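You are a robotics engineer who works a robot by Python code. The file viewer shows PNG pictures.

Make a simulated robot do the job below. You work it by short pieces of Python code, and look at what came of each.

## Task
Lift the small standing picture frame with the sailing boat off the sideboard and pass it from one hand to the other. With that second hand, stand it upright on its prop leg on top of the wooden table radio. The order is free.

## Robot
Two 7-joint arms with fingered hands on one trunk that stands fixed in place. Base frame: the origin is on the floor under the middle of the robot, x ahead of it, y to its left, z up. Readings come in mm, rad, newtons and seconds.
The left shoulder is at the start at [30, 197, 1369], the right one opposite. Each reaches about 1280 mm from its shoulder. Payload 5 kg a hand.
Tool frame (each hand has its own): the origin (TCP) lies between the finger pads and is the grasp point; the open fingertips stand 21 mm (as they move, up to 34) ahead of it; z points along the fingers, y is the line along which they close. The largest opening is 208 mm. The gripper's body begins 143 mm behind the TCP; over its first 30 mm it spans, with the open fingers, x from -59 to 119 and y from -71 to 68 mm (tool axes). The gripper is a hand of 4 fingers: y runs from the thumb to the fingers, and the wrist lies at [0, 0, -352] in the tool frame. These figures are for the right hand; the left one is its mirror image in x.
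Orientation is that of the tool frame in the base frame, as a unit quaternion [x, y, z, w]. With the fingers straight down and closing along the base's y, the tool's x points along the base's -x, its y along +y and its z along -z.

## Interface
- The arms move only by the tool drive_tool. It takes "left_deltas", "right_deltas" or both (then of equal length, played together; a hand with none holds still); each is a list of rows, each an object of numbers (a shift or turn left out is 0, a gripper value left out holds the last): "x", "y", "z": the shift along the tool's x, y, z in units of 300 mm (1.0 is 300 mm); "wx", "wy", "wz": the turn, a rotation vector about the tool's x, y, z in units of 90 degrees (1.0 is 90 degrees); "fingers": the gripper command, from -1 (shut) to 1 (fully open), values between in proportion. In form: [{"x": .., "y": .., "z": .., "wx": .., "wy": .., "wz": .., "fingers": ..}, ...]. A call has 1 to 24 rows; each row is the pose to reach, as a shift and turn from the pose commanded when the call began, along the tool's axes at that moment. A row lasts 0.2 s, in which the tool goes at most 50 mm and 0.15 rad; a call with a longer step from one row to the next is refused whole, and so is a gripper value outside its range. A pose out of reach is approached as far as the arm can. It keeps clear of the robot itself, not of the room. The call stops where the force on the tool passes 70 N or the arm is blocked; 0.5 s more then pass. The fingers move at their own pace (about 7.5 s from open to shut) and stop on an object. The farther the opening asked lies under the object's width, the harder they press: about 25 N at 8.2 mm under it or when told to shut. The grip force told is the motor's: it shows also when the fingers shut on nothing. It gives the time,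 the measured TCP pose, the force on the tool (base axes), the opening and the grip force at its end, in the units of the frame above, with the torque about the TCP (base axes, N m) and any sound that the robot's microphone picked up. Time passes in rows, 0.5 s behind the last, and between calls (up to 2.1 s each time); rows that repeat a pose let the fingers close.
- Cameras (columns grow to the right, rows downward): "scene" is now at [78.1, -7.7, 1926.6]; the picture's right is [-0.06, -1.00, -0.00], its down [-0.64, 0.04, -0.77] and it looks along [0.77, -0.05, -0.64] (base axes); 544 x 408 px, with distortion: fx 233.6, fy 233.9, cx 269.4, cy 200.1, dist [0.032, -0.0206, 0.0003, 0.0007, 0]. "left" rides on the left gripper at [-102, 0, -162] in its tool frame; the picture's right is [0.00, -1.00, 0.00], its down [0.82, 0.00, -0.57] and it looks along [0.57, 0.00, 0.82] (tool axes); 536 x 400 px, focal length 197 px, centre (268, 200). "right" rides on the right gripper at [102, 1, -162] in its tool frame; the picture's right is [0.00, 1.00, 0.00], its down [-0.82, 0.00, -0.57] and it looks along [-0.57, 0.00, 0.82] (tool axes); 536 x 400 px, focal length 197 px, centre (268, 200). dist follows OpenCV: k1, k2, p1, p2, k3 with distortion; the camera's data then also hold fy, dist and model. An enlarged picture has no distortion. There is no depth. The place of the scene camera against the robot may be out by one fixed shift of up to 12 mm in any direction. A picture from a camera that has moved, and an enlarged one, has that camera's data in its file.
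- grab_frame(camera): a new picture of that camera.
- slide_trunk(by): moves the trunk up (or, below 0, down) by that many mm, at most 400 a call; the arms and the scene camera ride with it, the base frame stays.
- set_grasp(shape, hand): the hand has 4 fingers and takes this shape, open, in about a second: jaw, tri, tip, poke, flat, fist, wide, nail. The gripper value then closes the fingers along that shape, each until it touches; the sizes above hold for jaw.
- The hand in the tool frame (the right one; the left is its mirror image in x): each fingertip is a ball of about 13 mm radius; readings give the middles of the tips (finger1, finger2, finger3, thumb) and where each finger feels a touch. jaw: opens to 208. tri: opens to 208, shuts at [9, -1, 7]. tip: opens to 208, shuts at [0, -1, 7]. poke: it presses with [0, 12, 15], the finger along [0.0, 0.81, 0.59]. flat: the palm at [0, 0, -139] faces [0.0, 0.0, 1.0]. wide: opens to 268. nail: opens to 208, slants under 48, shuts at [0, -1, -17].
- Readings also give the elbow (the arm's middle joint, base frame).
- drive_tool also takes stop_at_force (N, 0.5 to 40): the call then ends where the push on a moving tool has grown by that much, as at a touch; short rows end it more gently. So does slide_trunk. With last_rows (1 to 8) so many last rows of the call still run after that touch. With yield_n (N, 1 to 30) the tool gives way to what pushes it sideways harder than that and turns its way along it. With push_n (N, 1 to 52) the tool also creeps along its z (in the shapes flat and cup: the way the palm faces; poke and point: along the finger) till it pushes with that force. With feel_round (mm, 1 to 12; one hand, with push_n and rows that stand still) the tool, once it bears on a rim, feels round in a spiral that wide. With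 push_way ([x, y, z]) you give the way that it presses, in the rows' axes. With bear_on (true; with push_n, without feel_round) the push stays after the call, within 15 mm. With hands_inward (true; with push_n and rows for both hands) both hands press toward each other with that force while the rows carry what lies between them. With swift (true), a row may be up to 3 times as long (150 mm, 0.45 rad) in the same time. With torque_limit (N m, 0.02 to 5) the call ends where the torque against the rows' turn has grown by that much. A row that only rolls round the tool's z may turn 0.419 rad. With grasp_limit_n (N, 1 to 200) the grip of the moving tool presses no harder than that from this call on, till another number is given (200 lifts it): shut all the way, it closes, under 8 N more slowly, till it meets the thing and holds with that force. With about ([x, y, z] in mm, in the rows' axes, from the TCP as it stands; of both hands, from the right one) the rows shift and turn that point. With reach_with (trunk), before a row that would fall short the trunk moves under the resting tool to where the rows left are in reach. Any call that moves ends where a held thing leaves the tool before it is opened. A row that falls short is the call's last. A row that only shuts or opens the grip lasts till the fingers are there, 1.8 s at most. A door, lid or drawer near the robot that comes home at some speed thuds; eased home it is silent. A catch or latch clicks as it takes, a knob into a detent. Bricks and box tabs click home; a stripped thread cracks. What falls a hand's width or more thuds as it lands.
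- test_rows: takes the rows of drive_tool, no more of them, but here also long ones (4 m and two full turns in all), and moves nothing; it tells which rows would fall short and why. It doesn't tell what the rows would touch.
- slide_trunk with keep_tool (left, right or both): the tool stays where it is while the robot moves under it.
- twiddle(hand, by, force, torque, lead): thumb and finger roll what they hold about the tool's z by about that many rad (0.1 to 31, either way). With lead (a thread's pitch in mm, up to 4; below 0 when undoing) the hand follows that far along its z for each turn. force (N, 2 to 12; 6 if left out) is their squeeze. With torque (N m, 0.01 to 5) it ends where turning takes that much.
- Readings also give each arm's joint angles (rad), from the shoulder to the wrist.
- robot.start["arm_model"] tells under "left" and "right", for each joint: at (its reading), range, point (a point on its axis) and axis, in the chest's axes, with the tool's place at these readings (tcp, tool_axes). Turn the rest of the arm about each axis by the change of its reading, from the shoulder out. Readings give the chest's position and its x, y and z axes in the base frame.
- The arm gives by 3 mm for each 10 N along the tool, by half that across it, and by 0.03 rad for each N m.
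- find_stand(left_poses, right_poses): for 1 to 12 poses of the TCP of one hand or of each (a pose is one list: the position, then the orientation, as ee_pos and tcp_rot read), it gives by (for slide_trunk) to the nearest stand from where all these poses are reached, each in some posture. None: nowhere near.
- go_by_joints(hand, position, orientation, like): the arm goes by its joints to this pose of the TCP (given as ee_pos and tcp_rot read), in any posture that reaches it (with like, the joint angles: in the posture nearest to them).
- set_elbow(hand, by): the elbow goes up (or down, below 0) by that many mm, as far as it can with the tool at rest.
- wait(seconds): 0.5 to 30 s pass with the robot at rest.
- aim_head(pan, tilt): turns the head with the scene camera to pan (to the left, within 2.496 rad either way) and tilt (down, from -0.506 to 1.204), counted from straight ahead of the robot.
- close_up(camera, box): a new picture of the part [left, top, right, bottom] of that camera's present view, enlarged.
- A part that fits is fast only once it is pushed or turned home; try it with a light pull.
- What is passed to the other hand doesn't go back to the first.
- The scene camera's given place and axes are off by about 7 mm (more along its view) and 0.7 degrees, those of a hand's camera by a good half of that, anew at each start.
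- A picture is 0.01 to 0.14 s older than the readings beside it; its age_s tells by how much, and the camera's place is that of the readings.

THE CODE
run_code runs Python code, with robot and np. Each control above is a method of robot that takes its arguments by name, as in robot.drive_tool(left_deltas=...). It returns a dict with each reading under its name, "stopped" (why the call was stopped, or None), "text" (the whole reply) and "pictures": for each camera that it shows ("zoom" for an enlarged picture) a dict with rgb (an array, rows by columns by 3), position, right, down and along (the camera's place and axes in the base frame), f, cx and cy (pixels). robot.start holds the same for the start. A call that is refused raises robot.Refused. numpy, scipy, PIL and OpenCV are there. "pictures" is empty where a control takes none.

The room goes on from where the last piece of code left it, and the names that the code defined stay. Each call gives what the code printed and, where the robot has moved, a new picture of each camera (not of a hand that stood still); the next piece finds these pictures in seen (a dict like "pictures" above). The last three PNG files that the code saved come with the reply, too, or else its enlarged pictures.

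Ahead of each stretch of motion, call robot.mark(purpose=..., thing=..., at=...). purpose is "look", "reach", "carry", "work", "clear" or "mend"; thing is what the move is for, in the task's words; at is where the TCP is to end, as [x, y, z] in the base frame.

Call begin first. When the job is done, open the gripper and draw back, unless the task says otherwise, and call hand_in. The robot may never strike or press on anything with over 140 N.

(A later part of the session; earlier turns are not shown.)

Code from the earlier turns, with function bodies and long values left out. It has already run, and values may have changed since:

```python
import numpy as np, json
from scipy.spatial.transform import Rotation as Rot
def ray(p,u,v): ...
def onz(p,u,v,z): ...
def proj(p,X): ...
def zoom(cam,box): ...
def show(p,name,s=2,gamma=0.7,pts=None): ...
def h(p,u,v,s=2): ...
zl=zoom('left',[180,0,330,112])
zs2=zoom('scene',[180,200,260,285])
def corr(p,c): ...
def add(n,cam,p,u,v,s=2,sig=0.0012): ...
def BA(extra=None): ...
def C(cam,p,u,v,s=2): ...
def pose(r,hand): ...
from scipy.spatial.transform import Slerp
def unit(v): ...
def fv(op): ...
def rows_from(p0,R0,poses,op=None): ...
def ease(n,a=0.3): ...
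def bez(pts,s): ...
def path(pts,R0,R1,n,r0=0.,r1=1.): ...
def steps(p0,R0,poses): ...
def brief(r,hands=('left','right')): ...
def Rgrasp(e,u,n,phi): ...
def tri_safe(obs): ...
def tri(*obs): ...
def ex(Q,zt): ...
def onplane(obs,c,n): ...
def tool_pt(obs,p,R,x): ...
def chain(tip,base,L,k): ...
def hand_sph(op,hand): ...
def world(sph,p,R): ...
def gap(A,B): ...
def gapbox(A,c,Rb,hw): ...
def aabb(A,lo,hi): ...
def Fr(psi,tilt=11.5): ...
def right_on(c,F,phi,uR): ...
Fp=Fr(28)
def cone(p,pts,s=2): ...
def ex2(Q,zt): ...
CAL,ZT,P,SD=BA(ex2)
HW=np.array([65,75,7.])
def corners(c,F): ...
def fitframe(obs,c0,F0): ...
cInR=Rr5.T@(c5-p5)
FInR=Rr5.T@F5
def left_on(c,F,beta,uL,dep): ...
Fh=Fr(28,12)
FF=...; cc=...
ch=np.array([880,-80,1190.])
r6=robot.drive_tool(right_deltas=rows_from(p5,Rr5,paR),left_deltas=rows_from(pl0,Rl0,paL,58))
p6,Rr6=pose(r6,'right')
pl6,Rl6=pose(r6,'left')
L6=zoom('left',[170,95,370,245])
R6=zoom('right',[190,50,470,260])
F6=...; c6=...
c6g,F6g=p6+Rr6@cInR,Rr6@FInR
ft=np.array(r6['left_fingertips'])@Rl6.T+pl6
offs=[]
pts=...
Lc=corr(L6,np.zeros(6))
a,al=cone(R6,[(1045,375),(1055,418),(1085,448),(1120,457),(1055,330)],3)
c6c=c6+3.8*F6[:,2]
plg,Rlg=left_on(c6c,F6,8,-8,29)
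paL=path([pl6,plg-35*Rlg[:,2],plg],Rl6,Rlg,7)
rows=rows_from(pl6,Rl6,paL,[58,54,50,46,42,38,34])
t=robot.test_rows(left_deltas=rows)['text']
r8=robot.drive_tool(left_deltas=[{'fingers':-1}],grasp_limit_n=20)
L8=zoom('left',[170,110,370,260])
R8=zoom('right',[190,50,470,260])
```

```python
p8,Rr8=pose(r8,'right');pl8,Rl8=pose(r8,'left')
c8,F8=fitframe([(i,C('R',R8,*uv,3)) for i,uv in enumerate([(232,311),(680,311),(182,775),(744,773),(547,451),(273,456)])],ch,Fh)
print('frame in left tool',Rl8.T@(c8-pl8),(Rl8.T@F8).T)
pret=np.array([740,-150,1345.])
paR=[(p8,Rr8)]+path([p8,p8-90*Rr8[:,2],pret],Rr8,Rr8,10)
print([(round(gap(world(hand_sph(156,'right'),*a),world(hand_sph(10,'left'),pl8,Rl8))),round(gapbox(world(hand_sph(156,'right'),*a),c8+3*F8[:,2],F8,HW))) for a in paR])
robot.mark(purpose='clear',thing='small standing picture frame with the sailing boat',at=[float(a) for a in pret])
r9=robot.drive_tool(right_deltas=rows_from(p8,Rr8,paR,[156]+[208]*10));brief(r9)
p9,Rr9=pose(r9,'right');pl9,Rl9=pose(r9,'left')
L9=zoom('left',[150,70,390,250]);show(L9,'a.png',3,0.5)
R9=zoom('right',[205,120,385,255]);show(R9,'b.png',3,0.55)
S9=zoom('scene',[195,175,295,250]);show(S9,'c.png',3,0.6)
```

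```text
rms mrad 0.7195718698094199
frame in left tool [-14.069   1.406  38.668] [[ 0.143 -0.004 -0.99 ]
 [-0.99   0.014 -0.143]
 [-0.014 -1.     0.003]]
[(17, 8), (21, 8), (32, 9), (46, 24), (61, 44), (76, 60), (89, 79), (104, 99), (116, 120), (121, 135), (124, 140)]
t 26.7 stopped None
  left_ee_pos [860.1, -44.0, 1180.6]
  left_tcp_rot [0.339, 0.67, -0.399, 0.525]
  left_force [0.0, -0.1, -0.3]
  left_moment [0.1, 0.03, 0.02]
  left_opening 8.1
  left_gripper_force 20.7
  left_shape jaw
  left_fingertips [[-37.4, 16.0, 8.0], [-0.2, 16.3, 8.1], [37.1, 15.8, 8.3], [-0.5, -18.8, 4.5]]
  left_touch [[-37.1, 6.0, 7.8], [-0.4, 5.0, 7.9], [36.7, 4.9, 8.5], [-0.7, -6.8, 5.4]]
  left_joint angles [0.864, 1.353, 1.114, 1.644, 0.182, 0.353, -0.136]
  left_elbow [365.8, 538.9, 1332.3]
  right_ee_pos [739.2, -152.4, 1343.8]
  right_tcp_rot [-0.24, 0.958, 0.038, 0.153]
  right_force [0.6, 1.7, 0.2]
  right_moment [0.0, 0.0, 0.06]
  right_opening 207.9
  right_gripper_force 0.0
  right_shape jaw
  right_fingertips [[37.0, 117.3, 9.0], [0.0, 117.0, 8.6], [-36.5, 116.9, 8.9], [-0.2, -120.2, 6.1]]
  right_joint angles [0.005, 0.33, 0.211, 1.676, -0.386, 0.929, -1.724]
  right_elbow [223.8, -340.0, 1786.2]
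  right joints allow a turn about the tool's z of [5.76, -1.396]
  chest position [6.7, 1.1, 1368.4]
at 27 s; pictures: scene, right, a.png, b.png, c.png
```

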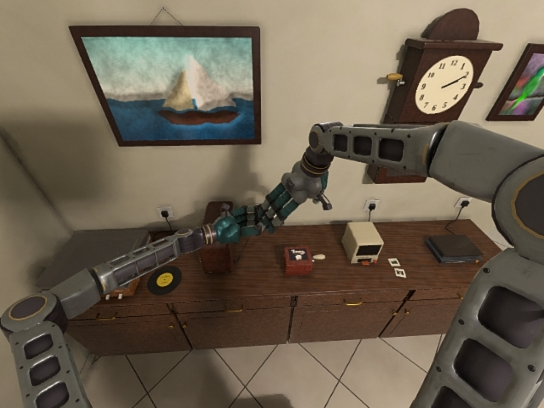

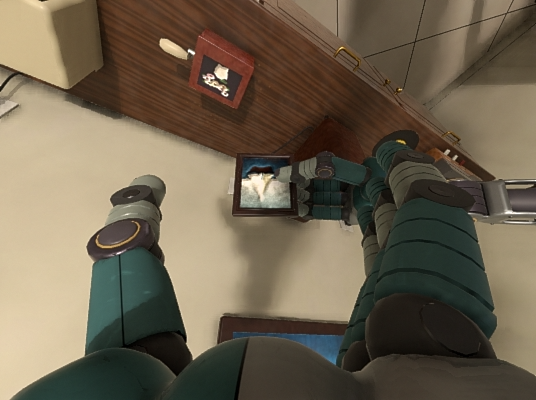

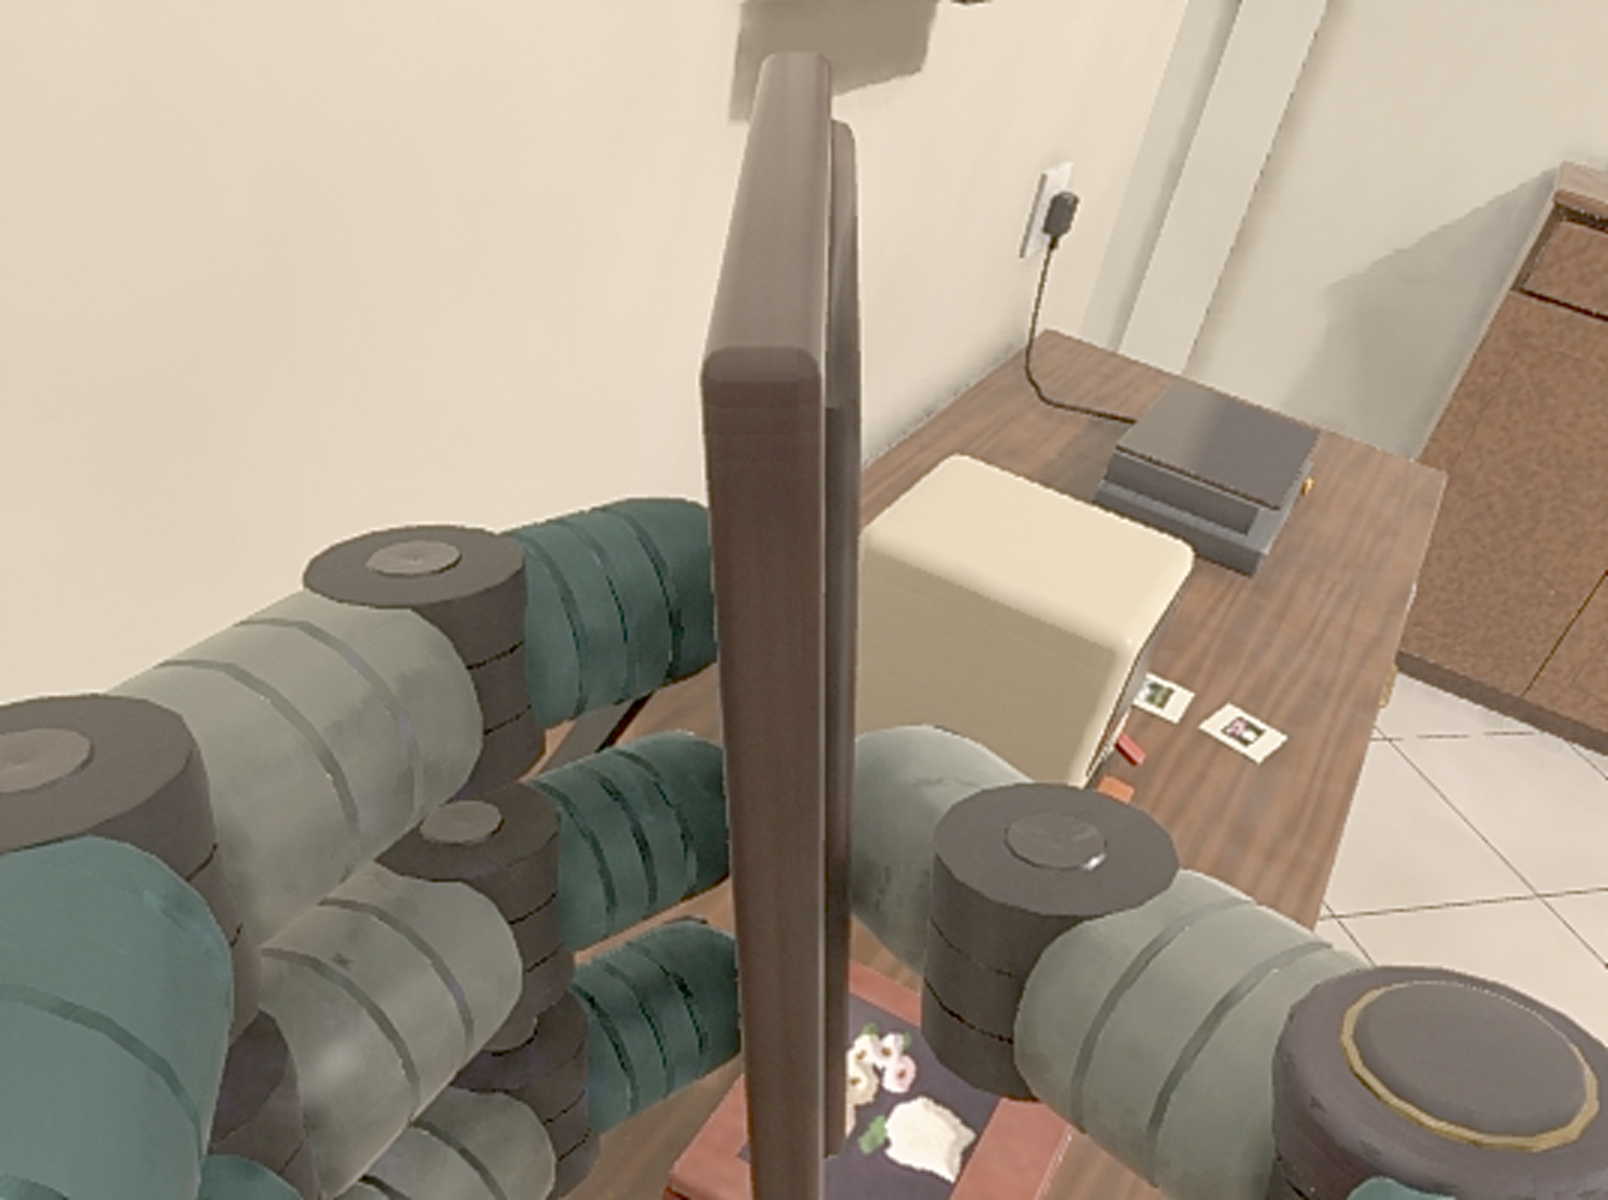

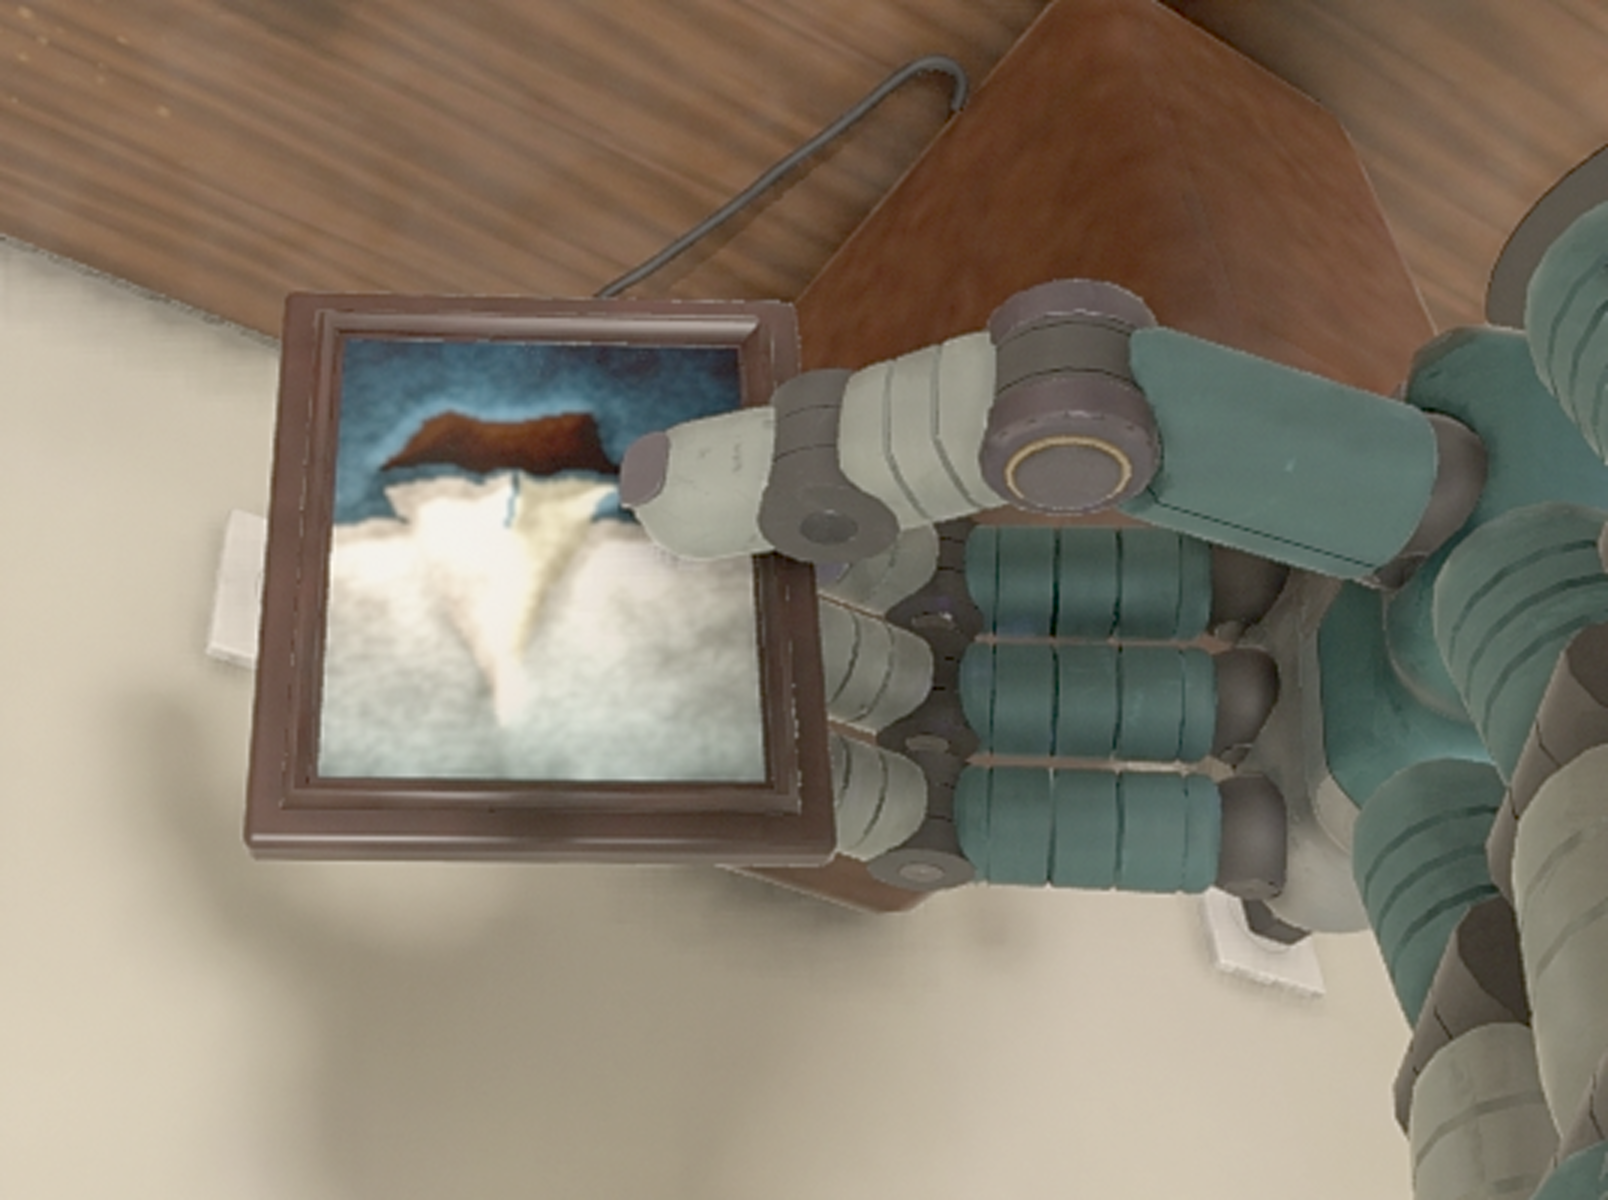

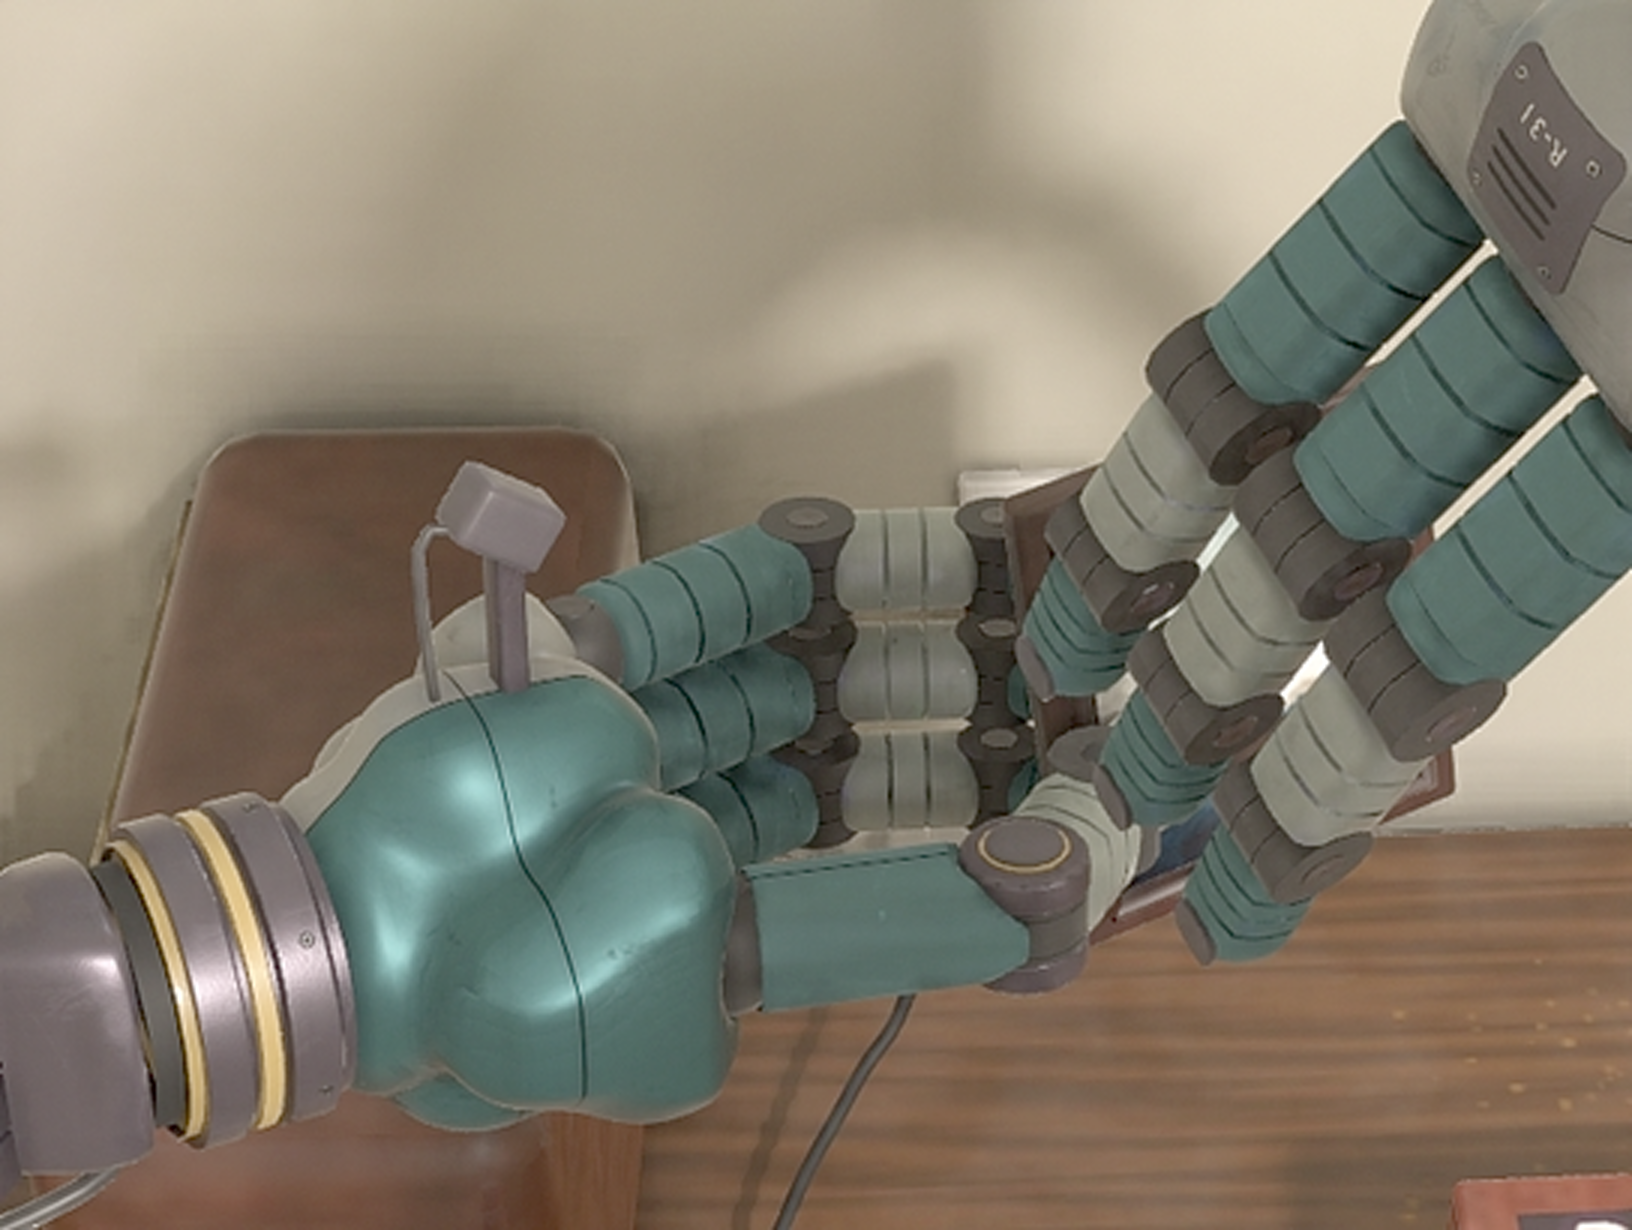

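```python
c9,F9=fitframe([(i,C('R',R9,*uv,3)) for i,uv in enumerate([(345,340),(738,348),(319,776),(765,780),(617,488),(384,487)])],ch,Fh)
print('frame in left tool',Rl9.T@(c9-pl9),(Rl9.T@F9).T)
print('radio outline now',[onz(*C('S',S9,*uv,3),1033).round(0) for uv in [(255,428),(570,428),(205,470),(120,810),(632,485)]])
print('radio outline start',[onz(*C('S',zs2,*uv),1033).round(0) for uv in [(640,10),(400,110),(325,420),(673,40)]])
print('left view start',[onz(*C('L',zl,*uv),1027).round(0) for uv in [(108,0),(145,320),(275,471),(755,488),(877,350),(912,0)]])
FInL=Rot.from_matrix([Rl9.T@F9,Rl8.T@F8]).mean([3,1]).as_matrix();cInL=np.array([-13.5,-0.7,39.])
Lc=corr(L9,np.zeros(6));Lc['position']=Lc['position']-Rl9@(Rl6.T@np.mean(offs,0))
cc=pl9+Rl9@cInL;FF=Rl9@FInL
print(proj(Lc,np.array([cc+FF@a for a in [(64,74,0),(-64,74,0)]]))*3,'seen (762,372),(796,55)')
Fp=Fr(30,12);ZRAD=1040
def place_pose(bx,by,dz,Fp):
    c=np.array([bx,by,ZRAD+dz])+75*Fp[:,1]+6*Fp[:,2];R=Fp@FInL.T;return c-R@cInL,R,c
plh,Rlh,cph=place_pose(975,209,14,Fp)
paL=path([pl9,pl9+[45,130,25],plh+[0,0,75],plh],Rl9,Rlh,16);print(steps(pl9,Rl9,paL),plh)
pts=np.array([(a,-75,b,0) for a in np.linspace(-65,65,9) for b in(-6,6)]+[(a,-62,-68,0) for a in(-15,15)])
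for a in paL+[place_pose(975,209,0,Fp)[:2]]:
    B=world(hand_sph(10,'left'),*a);Q=world(pts,a[0]+a[1]@cInL,a[1]@FInL)
    print([round(x) for x in(gap(B,world(hand_sph(208,'right'),p9,Rr9)),aabb(B,(830,133,800),(1175,290,1041)),aabb(B,(862,152,1000),(884,174,1087)),aabb(Q,(830,133,800),(1175,290,1041)),aabb(Q,(862,152,1000),(884,174,1087)))],end=' ')
print(Q[[0,16,18,19],:3])
print(robot.test_rows(left_deltas=rows_from(pl9,Rl9,paL+[a,(a[0]-90*a[1][:,2]+[0,0,20],a[1])]))['text'])
```

```text
rms mrad 0.529902797899181
frame in left tool [-12.644   2.634  40.368] [[ 0.142  0.033 -0.989]
 [-0.99   0.021 -0.141]
 [-0.017 -0.999 -0.036]]
radio outline now [array([1190.,  264., 1033.]), array([1184.,  147., 1033.]), array([1167.,  279., 1033.]), array([ 994.,  283., 1033.]), array([1150.,  123., 1033.])]
radio outline start [array([1183.,  146., 1033.]), array([1098.,  282., 1033.]), array([ 862.,  286., 1033.]), array([1153.,  124., 1033.])]
left view start [array([ 912.,  289., 1027.]), array([ 863.,  291., 1027.]), array([ 836.,  268., 1027.]), array([ 833.,  160., 1027.]), array([ 858.,  135., 1027.]), array([ 911.,  134., 1027.])]
Traceback (most recent call last):
  File "code30", line 6, in <module>
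    FInL=Rot.from_matrix([Rl9.T@F9,Rl8.T@F8]).mean([3,1]).as_matrix();cInL=np.array([-13.5,-0.7,39.])
         ~~~~~~~~~~~~~~~^^^^^^^^^^^^^^^^^^^^^
ValueError: Non-positive determinant (left-handed or null coordinate frame) in rotation matrix 0: [[ 0.142 -0.99  -0.017]
 [ 0.033  0.021 -0.999]
 [-0.989 -0.141 -0.036]].
at 27 s; pictures: none, as the robot has not moved
```

```python
FInL=Rl9.T@F9;cInL=np.array([-13.2,0.3,39.5])
Lc=corr(L9,np.zeros(6));Lc['position']=Lc['position']-Rl9@(Rl6.T@np.mean(offs,0))
cc=pl9+Rl9@cInL;FF=Rl9@FInL
print(proj(Lc,np.array([cc+FF@a for a in [(64,74,0),(-64,74,0)]]))*3,'seen (762,372),(796,55)')
Fp=Fr(29,12);ZRAD=1040
def place_pose(bx,by,dz,Fp):
    c=np.array([bx,by,ZRAD+dz])+75*Fp[:,1]+6*Fp[:,2];R=Fp@FInL.T;return c-R@cInL,R,c
plh,Rlh,cph=place_pose(975,208,14,Fp)
paL=path([pl9,pl9+[45,130,25],plh+[0,0,75],plh],Rl9,Rlh,16);print(steps(pl9,Rl9,paL),plh)
pts=np.array([(a,-75,b,0) for a in np.linspace(-65,65,9) for b in(-6,6)]+[(a,-62,-68,0) for a in(-15,15)])
for a in paL+[place_pose(975,208,0,Fp)[:2]]:
    B=world(hand_sph(10,'left'),*a);Q=world(pts,a[0]+a[1]@cInL,a[1]@FInL)
    print([round(x) for x in(gap(B,world(hand_sph(208,'right'),p9,Rr9)),aabb(B,(830,133,800),(1175,290,1041)),aabb(B,(862,152,1000),(884,174,1087)),aabb(Q,(830,133,800),(1175,290,1041)),aabb(Q,(862,152,1000),(884,174,1087)))],end=' ')
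print(Q[[0,16,18,19],:3])
print(robot.test_rows(left_deltas=rows_from(pl9,Rl9,paL+[a,(a[0]-90*a[1][:,2]+[0,0,20],a[1])]))['text'])
```

```text
[[734.031 364.461]
 [785.47   48.45 ]] seen (762,372),(796,55)
(np.float64(27.07994304701315), 0.00503426782345275) [ 961.019  247.059 1121.58 ]
[117, 90, 57, 171, 177] [125, 92, 55, 161, 165] [130, 95, 54, 147, 147] [139, 96, 54, 129, 125] [152, 94, 52, 112, 102] [169, 95, 54, 98, 79] [189, 95, 59, 88, 59] [210, 94, 66, 83, 44] [233, 92, 68, 81, 40] [258, 88, 71, 77, 40] [283, 81, 75, 70, 49] [309, 71, 84, 60, 61] [333, 57, 83, 46, 74] [350, 40, 80, 30, 82] [358, 28, 75, 17, 84] [361, 24, 73, 13, 84] [368, 10, 67, -1, 84] [[1006.513  151.15  1040.   ]
 [ 943.487  264.85  1040.   ]
 [1037.678  225.592 1039.825]
 [1023.133  251.831 1039.825]]
every row is in reach
left fingertips at the last pose, as now bent (base frame): [[944.0, 326.0, 1173.0], [936.0, 327.0, 1137.0], [926.0, 327.0, 1102.0], [905.0, 312.0, 1144.0]]
at 27 s; pictures: scene
```

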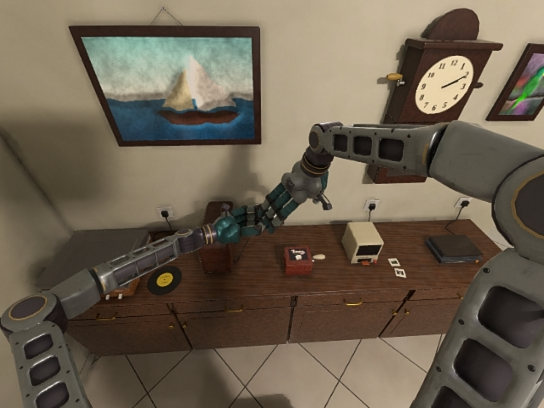

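```python
plh,Rlh,cph=place_pose(975,210,13,Fp)
paL=path([pl9,pl9+[45,130,25],plh+[0,0,75],plh],Rl9,Rlh,16)
robot.mark(purpose='carry',thing='small standing picture frame with the sailing boat',at=[float(a) for a in plh-[0,0,13]])
r10=robot.drive_tool(left_deltas=rows_from(pl9,Rl9,paL));brief(r10,['left'])
pl10,Rl10=pose(r10,'left')
L10=zoom('left',[130,80,430,305]);show(L10,'a.png',3,0.5)
R10=zoom('right',[290,140,400,222]);show(R10,'b.png',3,0.55)
S10=zoom('scene',[170,183,260,250]);show(S10,'c.png',3,0.6)
```

```text
t 30.2 stopped None
  left_ee_pos [960.5, 250.4, 1119.4]
  left_tcp_rot [0.319, 0.685, -0.385, 0.53]
  left_force [0.4, 0.4, -2.0]
  left_moment [0.08, 0.02, -0.02]
  left_opening 8.1
  left_gripper_force 19.6
  left_shape jaw
  left_fingertips [[-37.4, 16.0, 8.0], [-0.2, 16.3, 8.1], [37.1, 15.8, 8.3], [-0.5, -18.8, 4.5]]
  left_touch [[-37.3, 6.1, 8.7], [0.2, 5.2, 8.1], [36.5, 4.5, 8.4], [1.2, -7.4, 5.8]]
  left_joint angles [0.869, 1.391, 1.019, 0.946, 0.161, 0.99, -0.101]
  left_elbow [364.3, 537.7, 1307.1]
  left joints allow a turn about the tool's z of [3.316, -3.316]
  chest position [6.5, 1.7, 1364.2]
at 30 s; pictures: scene, left, a.png, b.png, c.png
```

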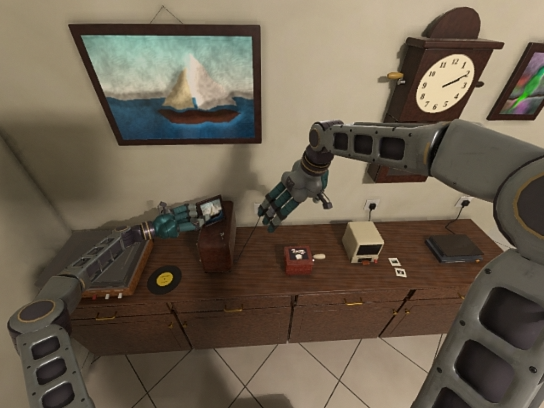

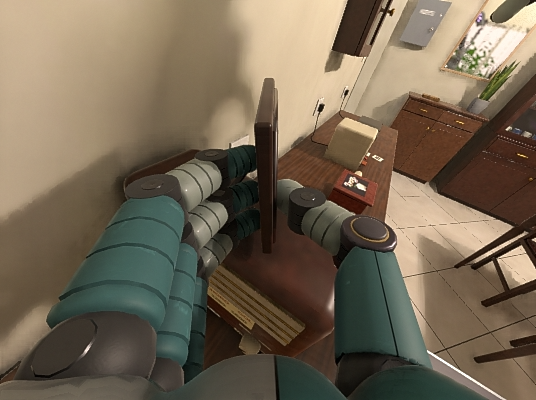

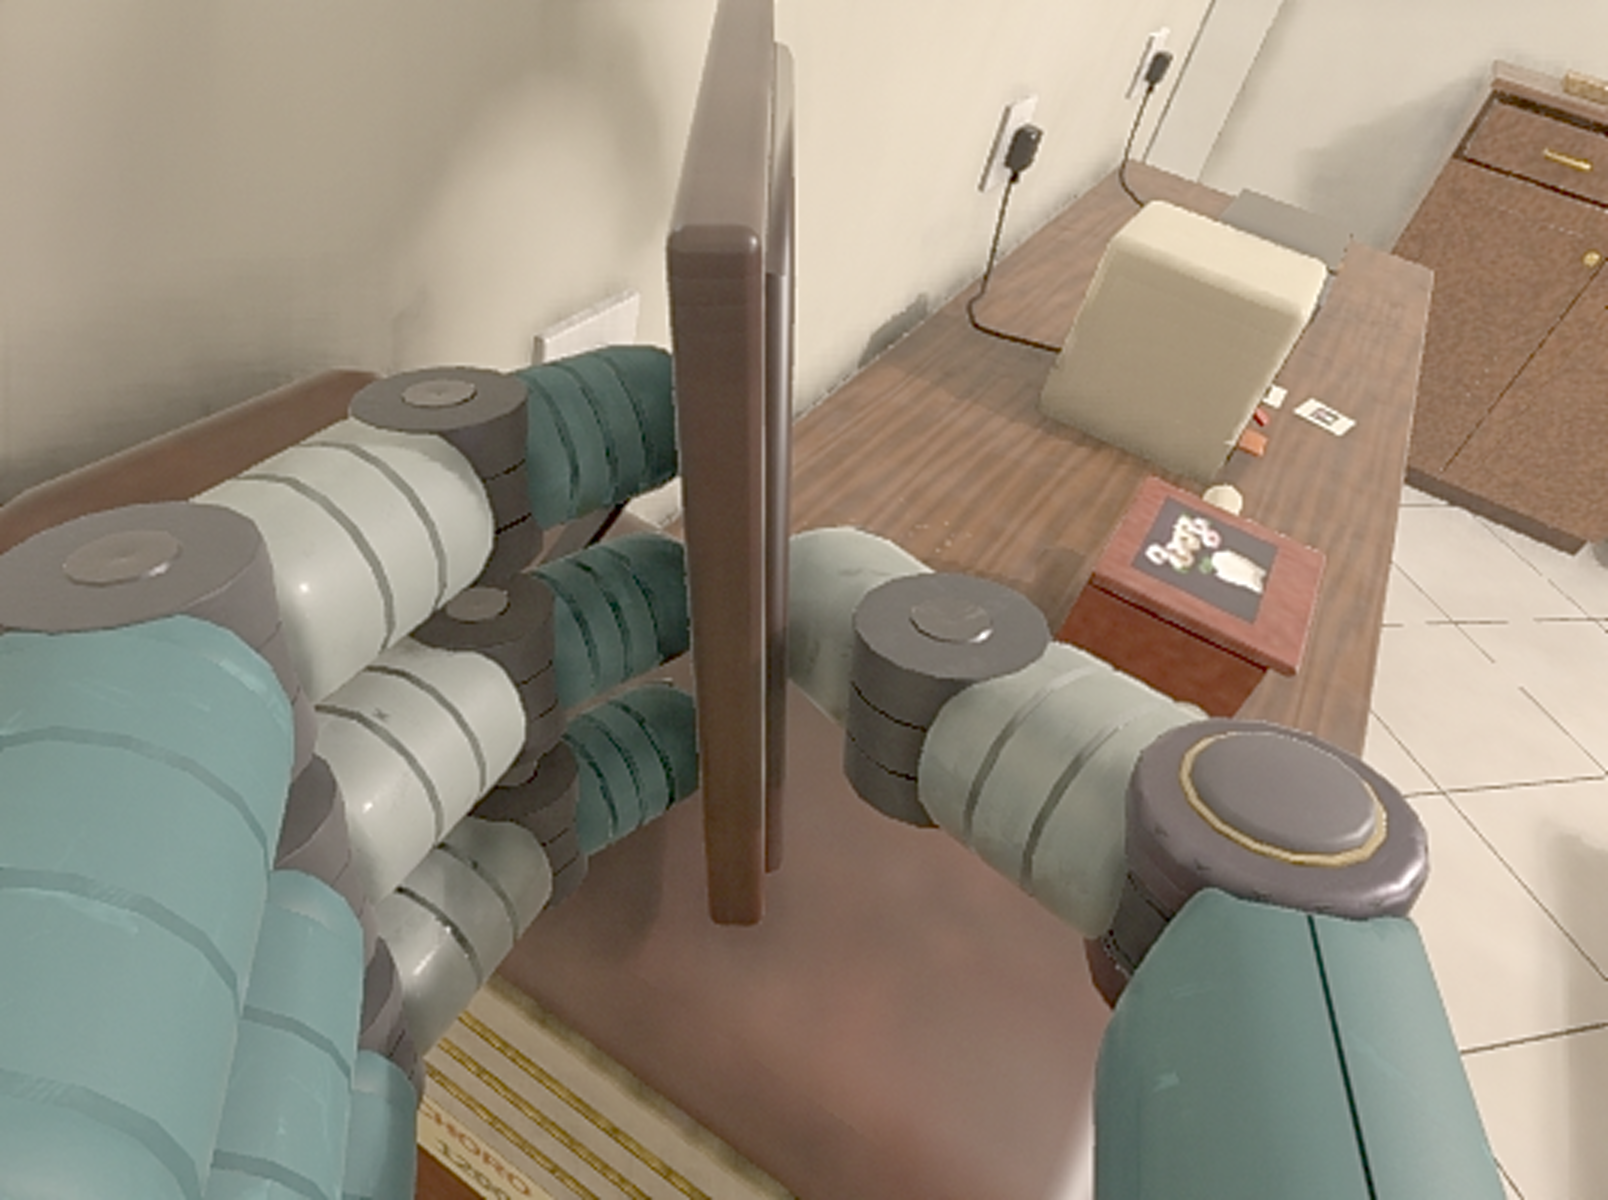

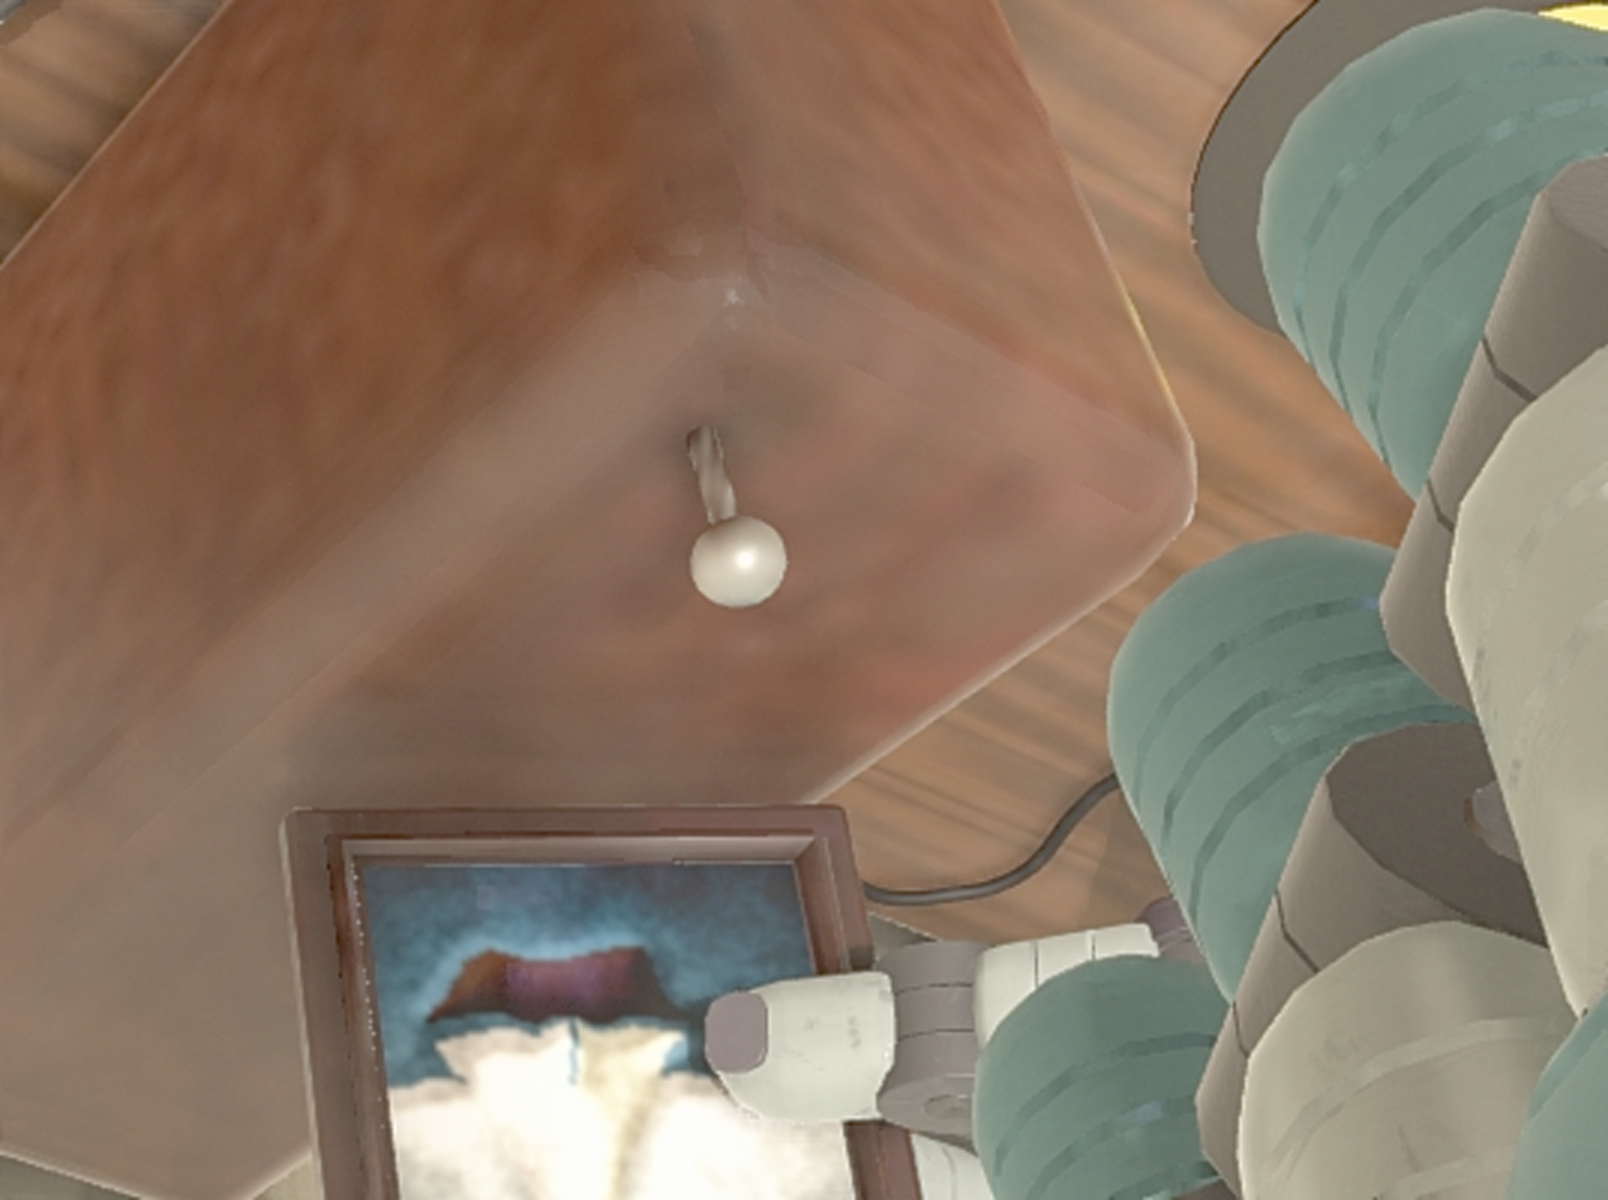

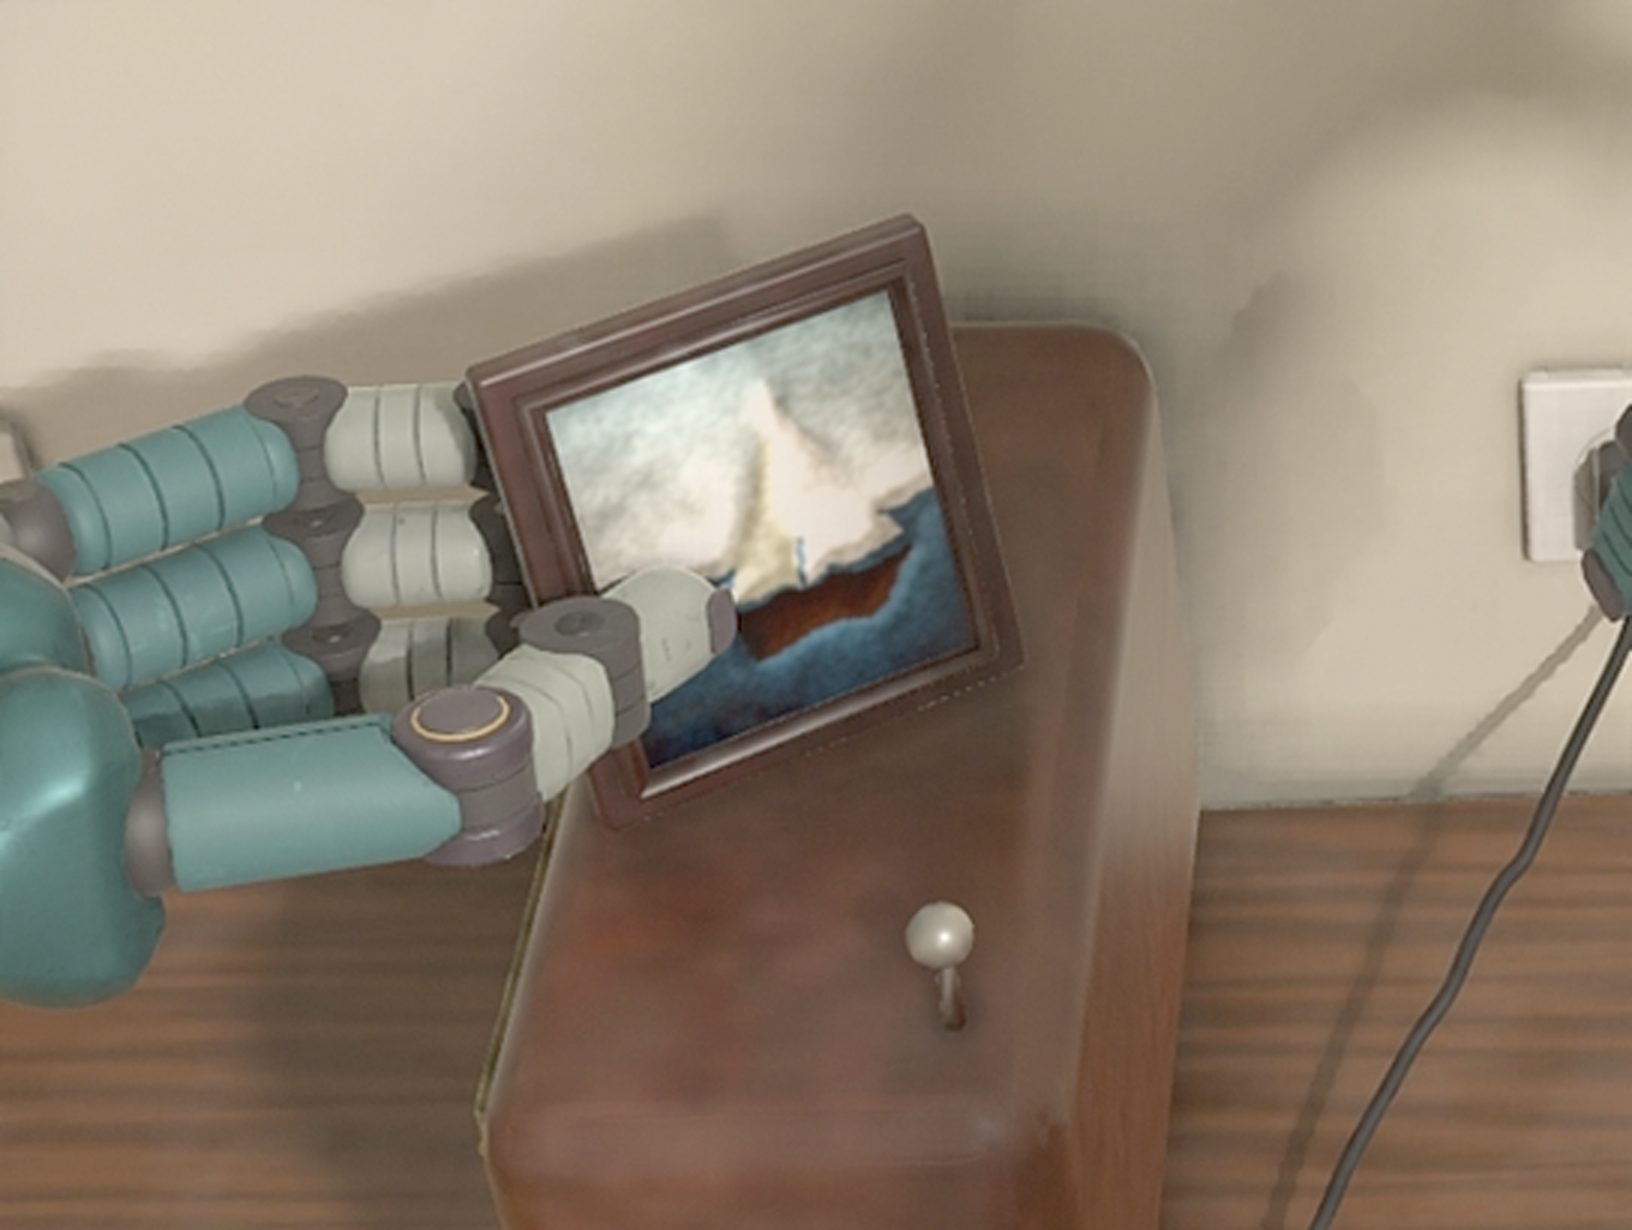

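```python
ob=[(i,C('S',S10,*uv,3)) for i,uv in enumerate([(975,645),(652,770),(888,291),(546,412)])]+[(5,C('S',S10,904,533,3)),(0,C('R',R10,364,867,3)),(1,C('R',R10,794,863,3)),(5,C('R',R10,436,1041,3))]
c10,F10=fitframe(ob,cph,Fp);print(c10,F10.T,'from hand',pl10+Rl10@cInL,(Rl10@FInL).T)
ab,e=tri(C('S',S10,953,1019,3),C('R',R10,703,438,3));print('abase',ab,e,'ball',tri(C('S',S10,939,935,3),C('R',R10,739,561,3)))
print('support',np.array([c10+F10@a for a in [(-65,-75,-5),(65,-75,-5),(-15,-62,-68),(15,-62,-68)]]))
print('right side flat edge',[onz(*C('R',R10,*uv,3),ab[2]).round(0) for uv in[(130,840),(500,510),(700,350)]],[onz(*C('S',S10,*uv,3),ab[2]).round(0) for uv in[(1015,1000),(1095,450)]])
print('left side outline',[onz(*C('R',R10,*uv,3),ab[2]-4).round(0) for uv in[(815,800),(1130,583)]],[onz(*C('S',S10,*uv,3),ab[2]-12).round(0) for uv in[(560,810),(490,1105)]])
print('grille top',[onz(*C('L',L10,*uv,3),ab[2]-24).round(0) for uv in[(500,975),(795,1198)]],onplane(C('L',L10,735,922,3),c10+65*F10[:,0],F10[:,0]))
```

```text
rms mrad 0.958815937003066
[ 986.754  217.489 1124.279] [[-0.473  0.881  0.002]
 [ 0.217  0.114  0.969]
 [-0.854 -0.459  0.246]] from hand [ 982.829  215.981 1126.566] [[-0.481  0.877 -0.004]
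 [ 0.183  0.104  0.978]
 [-0.858 -0.469  0.21 ]]
abase [ 874.391  163.356 1038.515] [2.4, 2.4] ball (array([ 874.458,  163.184, 1073.072]), [2.1, 2.1])
support [[1005.488  153.945 1050.21 ]
 [ 943.971  268.468 1050.483]
 [1038.438  228.408 1047.45 ]
 [1024.241  254.836 1047.513]]
right side flat edge [array([1039.,  136., 1039.]), array([ 908.,  139., 1039.]), array([ 854.,  143., 1039.])] [array([ 883.,  148., 1039.]), array([1113.,  140., 1039.])]
left side outline [array([ 951.,  275., 1035.]), array([ 863.,  279., 1035.])] [array([ 975.,  289., 1027.]), array([ 864.,  290., 1027.])]
grille top [array([ 986.,  288., 1015.]), array([ 902.,  290., 1015.])] [ 940.977  266.846 1056.342]
at 30 s; pictures: none, as the robot has not moved
```

```python
Rt=Rot.from_rotvec(-np.radians(0.8)*F10[:,0]).as_matrix()@Rl10
print((Rt@FInL).T)
dz=[3,6,8.5,10,11.5,13,14.5,16,17.5,19]
sl=Slerp([0,1],Rot.from_matrix([Rl10,Rt]))
paL=[(pl10+[0,-2.5*min(1,(i+1)/3),-d],sl(min(1,(i+1)/3)).as_matrix()) for i,d in enumerate(dz)]
robot.mark(purpose='carry',thing='small standing picture frame with the sailing boat',at=[float(a) for a in pl10+[0,-2.5,-12]])
r11=robot.drive_tool(left_deltas=rows_from(pl10,Rl10,paL),stop_at_force=2.5);brief(r11,['left'])
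pl11,Rl11=pose(r11,'left')
L11=zoom('left',[130,80,430,305]);show(L11,'a.png',2,0.5)
R11=zoom('right',[285,160,395,242]);show(R11,'b.png',3,0.55)
S11=zoom('scene',[170,183,260,250]);show(S11,'c.png',3,0.6)
```

```text
[[-0.481  0.877 -0.004]
 [ 0.171  0.098  0.98 ]
 [-0.86  -0.471  0.197]]
t 32.4 stopped stopped in row 9 (left hand): the force on the tool changed by as much as was asked; the commanded pose now lies on the row's line, as far along as the tool got
  left_ee_pos [964.2, 248.8, 1108.5]
  left_tcp_rot [0.321, 0.686, -0.377, 0.534]
  left_force [0.5, 0.6, -1.5]
  left_moment [0.05, 0.04, -0.02]
  left_opening 8.1
  left_gripper_force 20.2
  left_shape jaw
  left_fingertips [[-37.4, 16.0, 8.0], [-0.2, 16.3, 8.1], [37.1, 15.8, 8.3], [-0.5, -18.8, 4.5]]
  left_touch [[-36.9, 6.1, 8.3], [-0.5, 4.6, 7.3], [36.7, 5.7, 7.6], [0.9, -7.4, 6.6]]
  left_joint angles [0.873, 1.403, 1.018, 0.951, 0.157, 0.969, -0.126]
  left_elbow [365.3, 537.3, 1306.1]
  left joints allow a turn about the tool's z of [3.316, -3.491]
  chest position [6.5, 1.6, 1364.2]
at 32 s; pictures: scene, left, a.png, b.png, c.png
```

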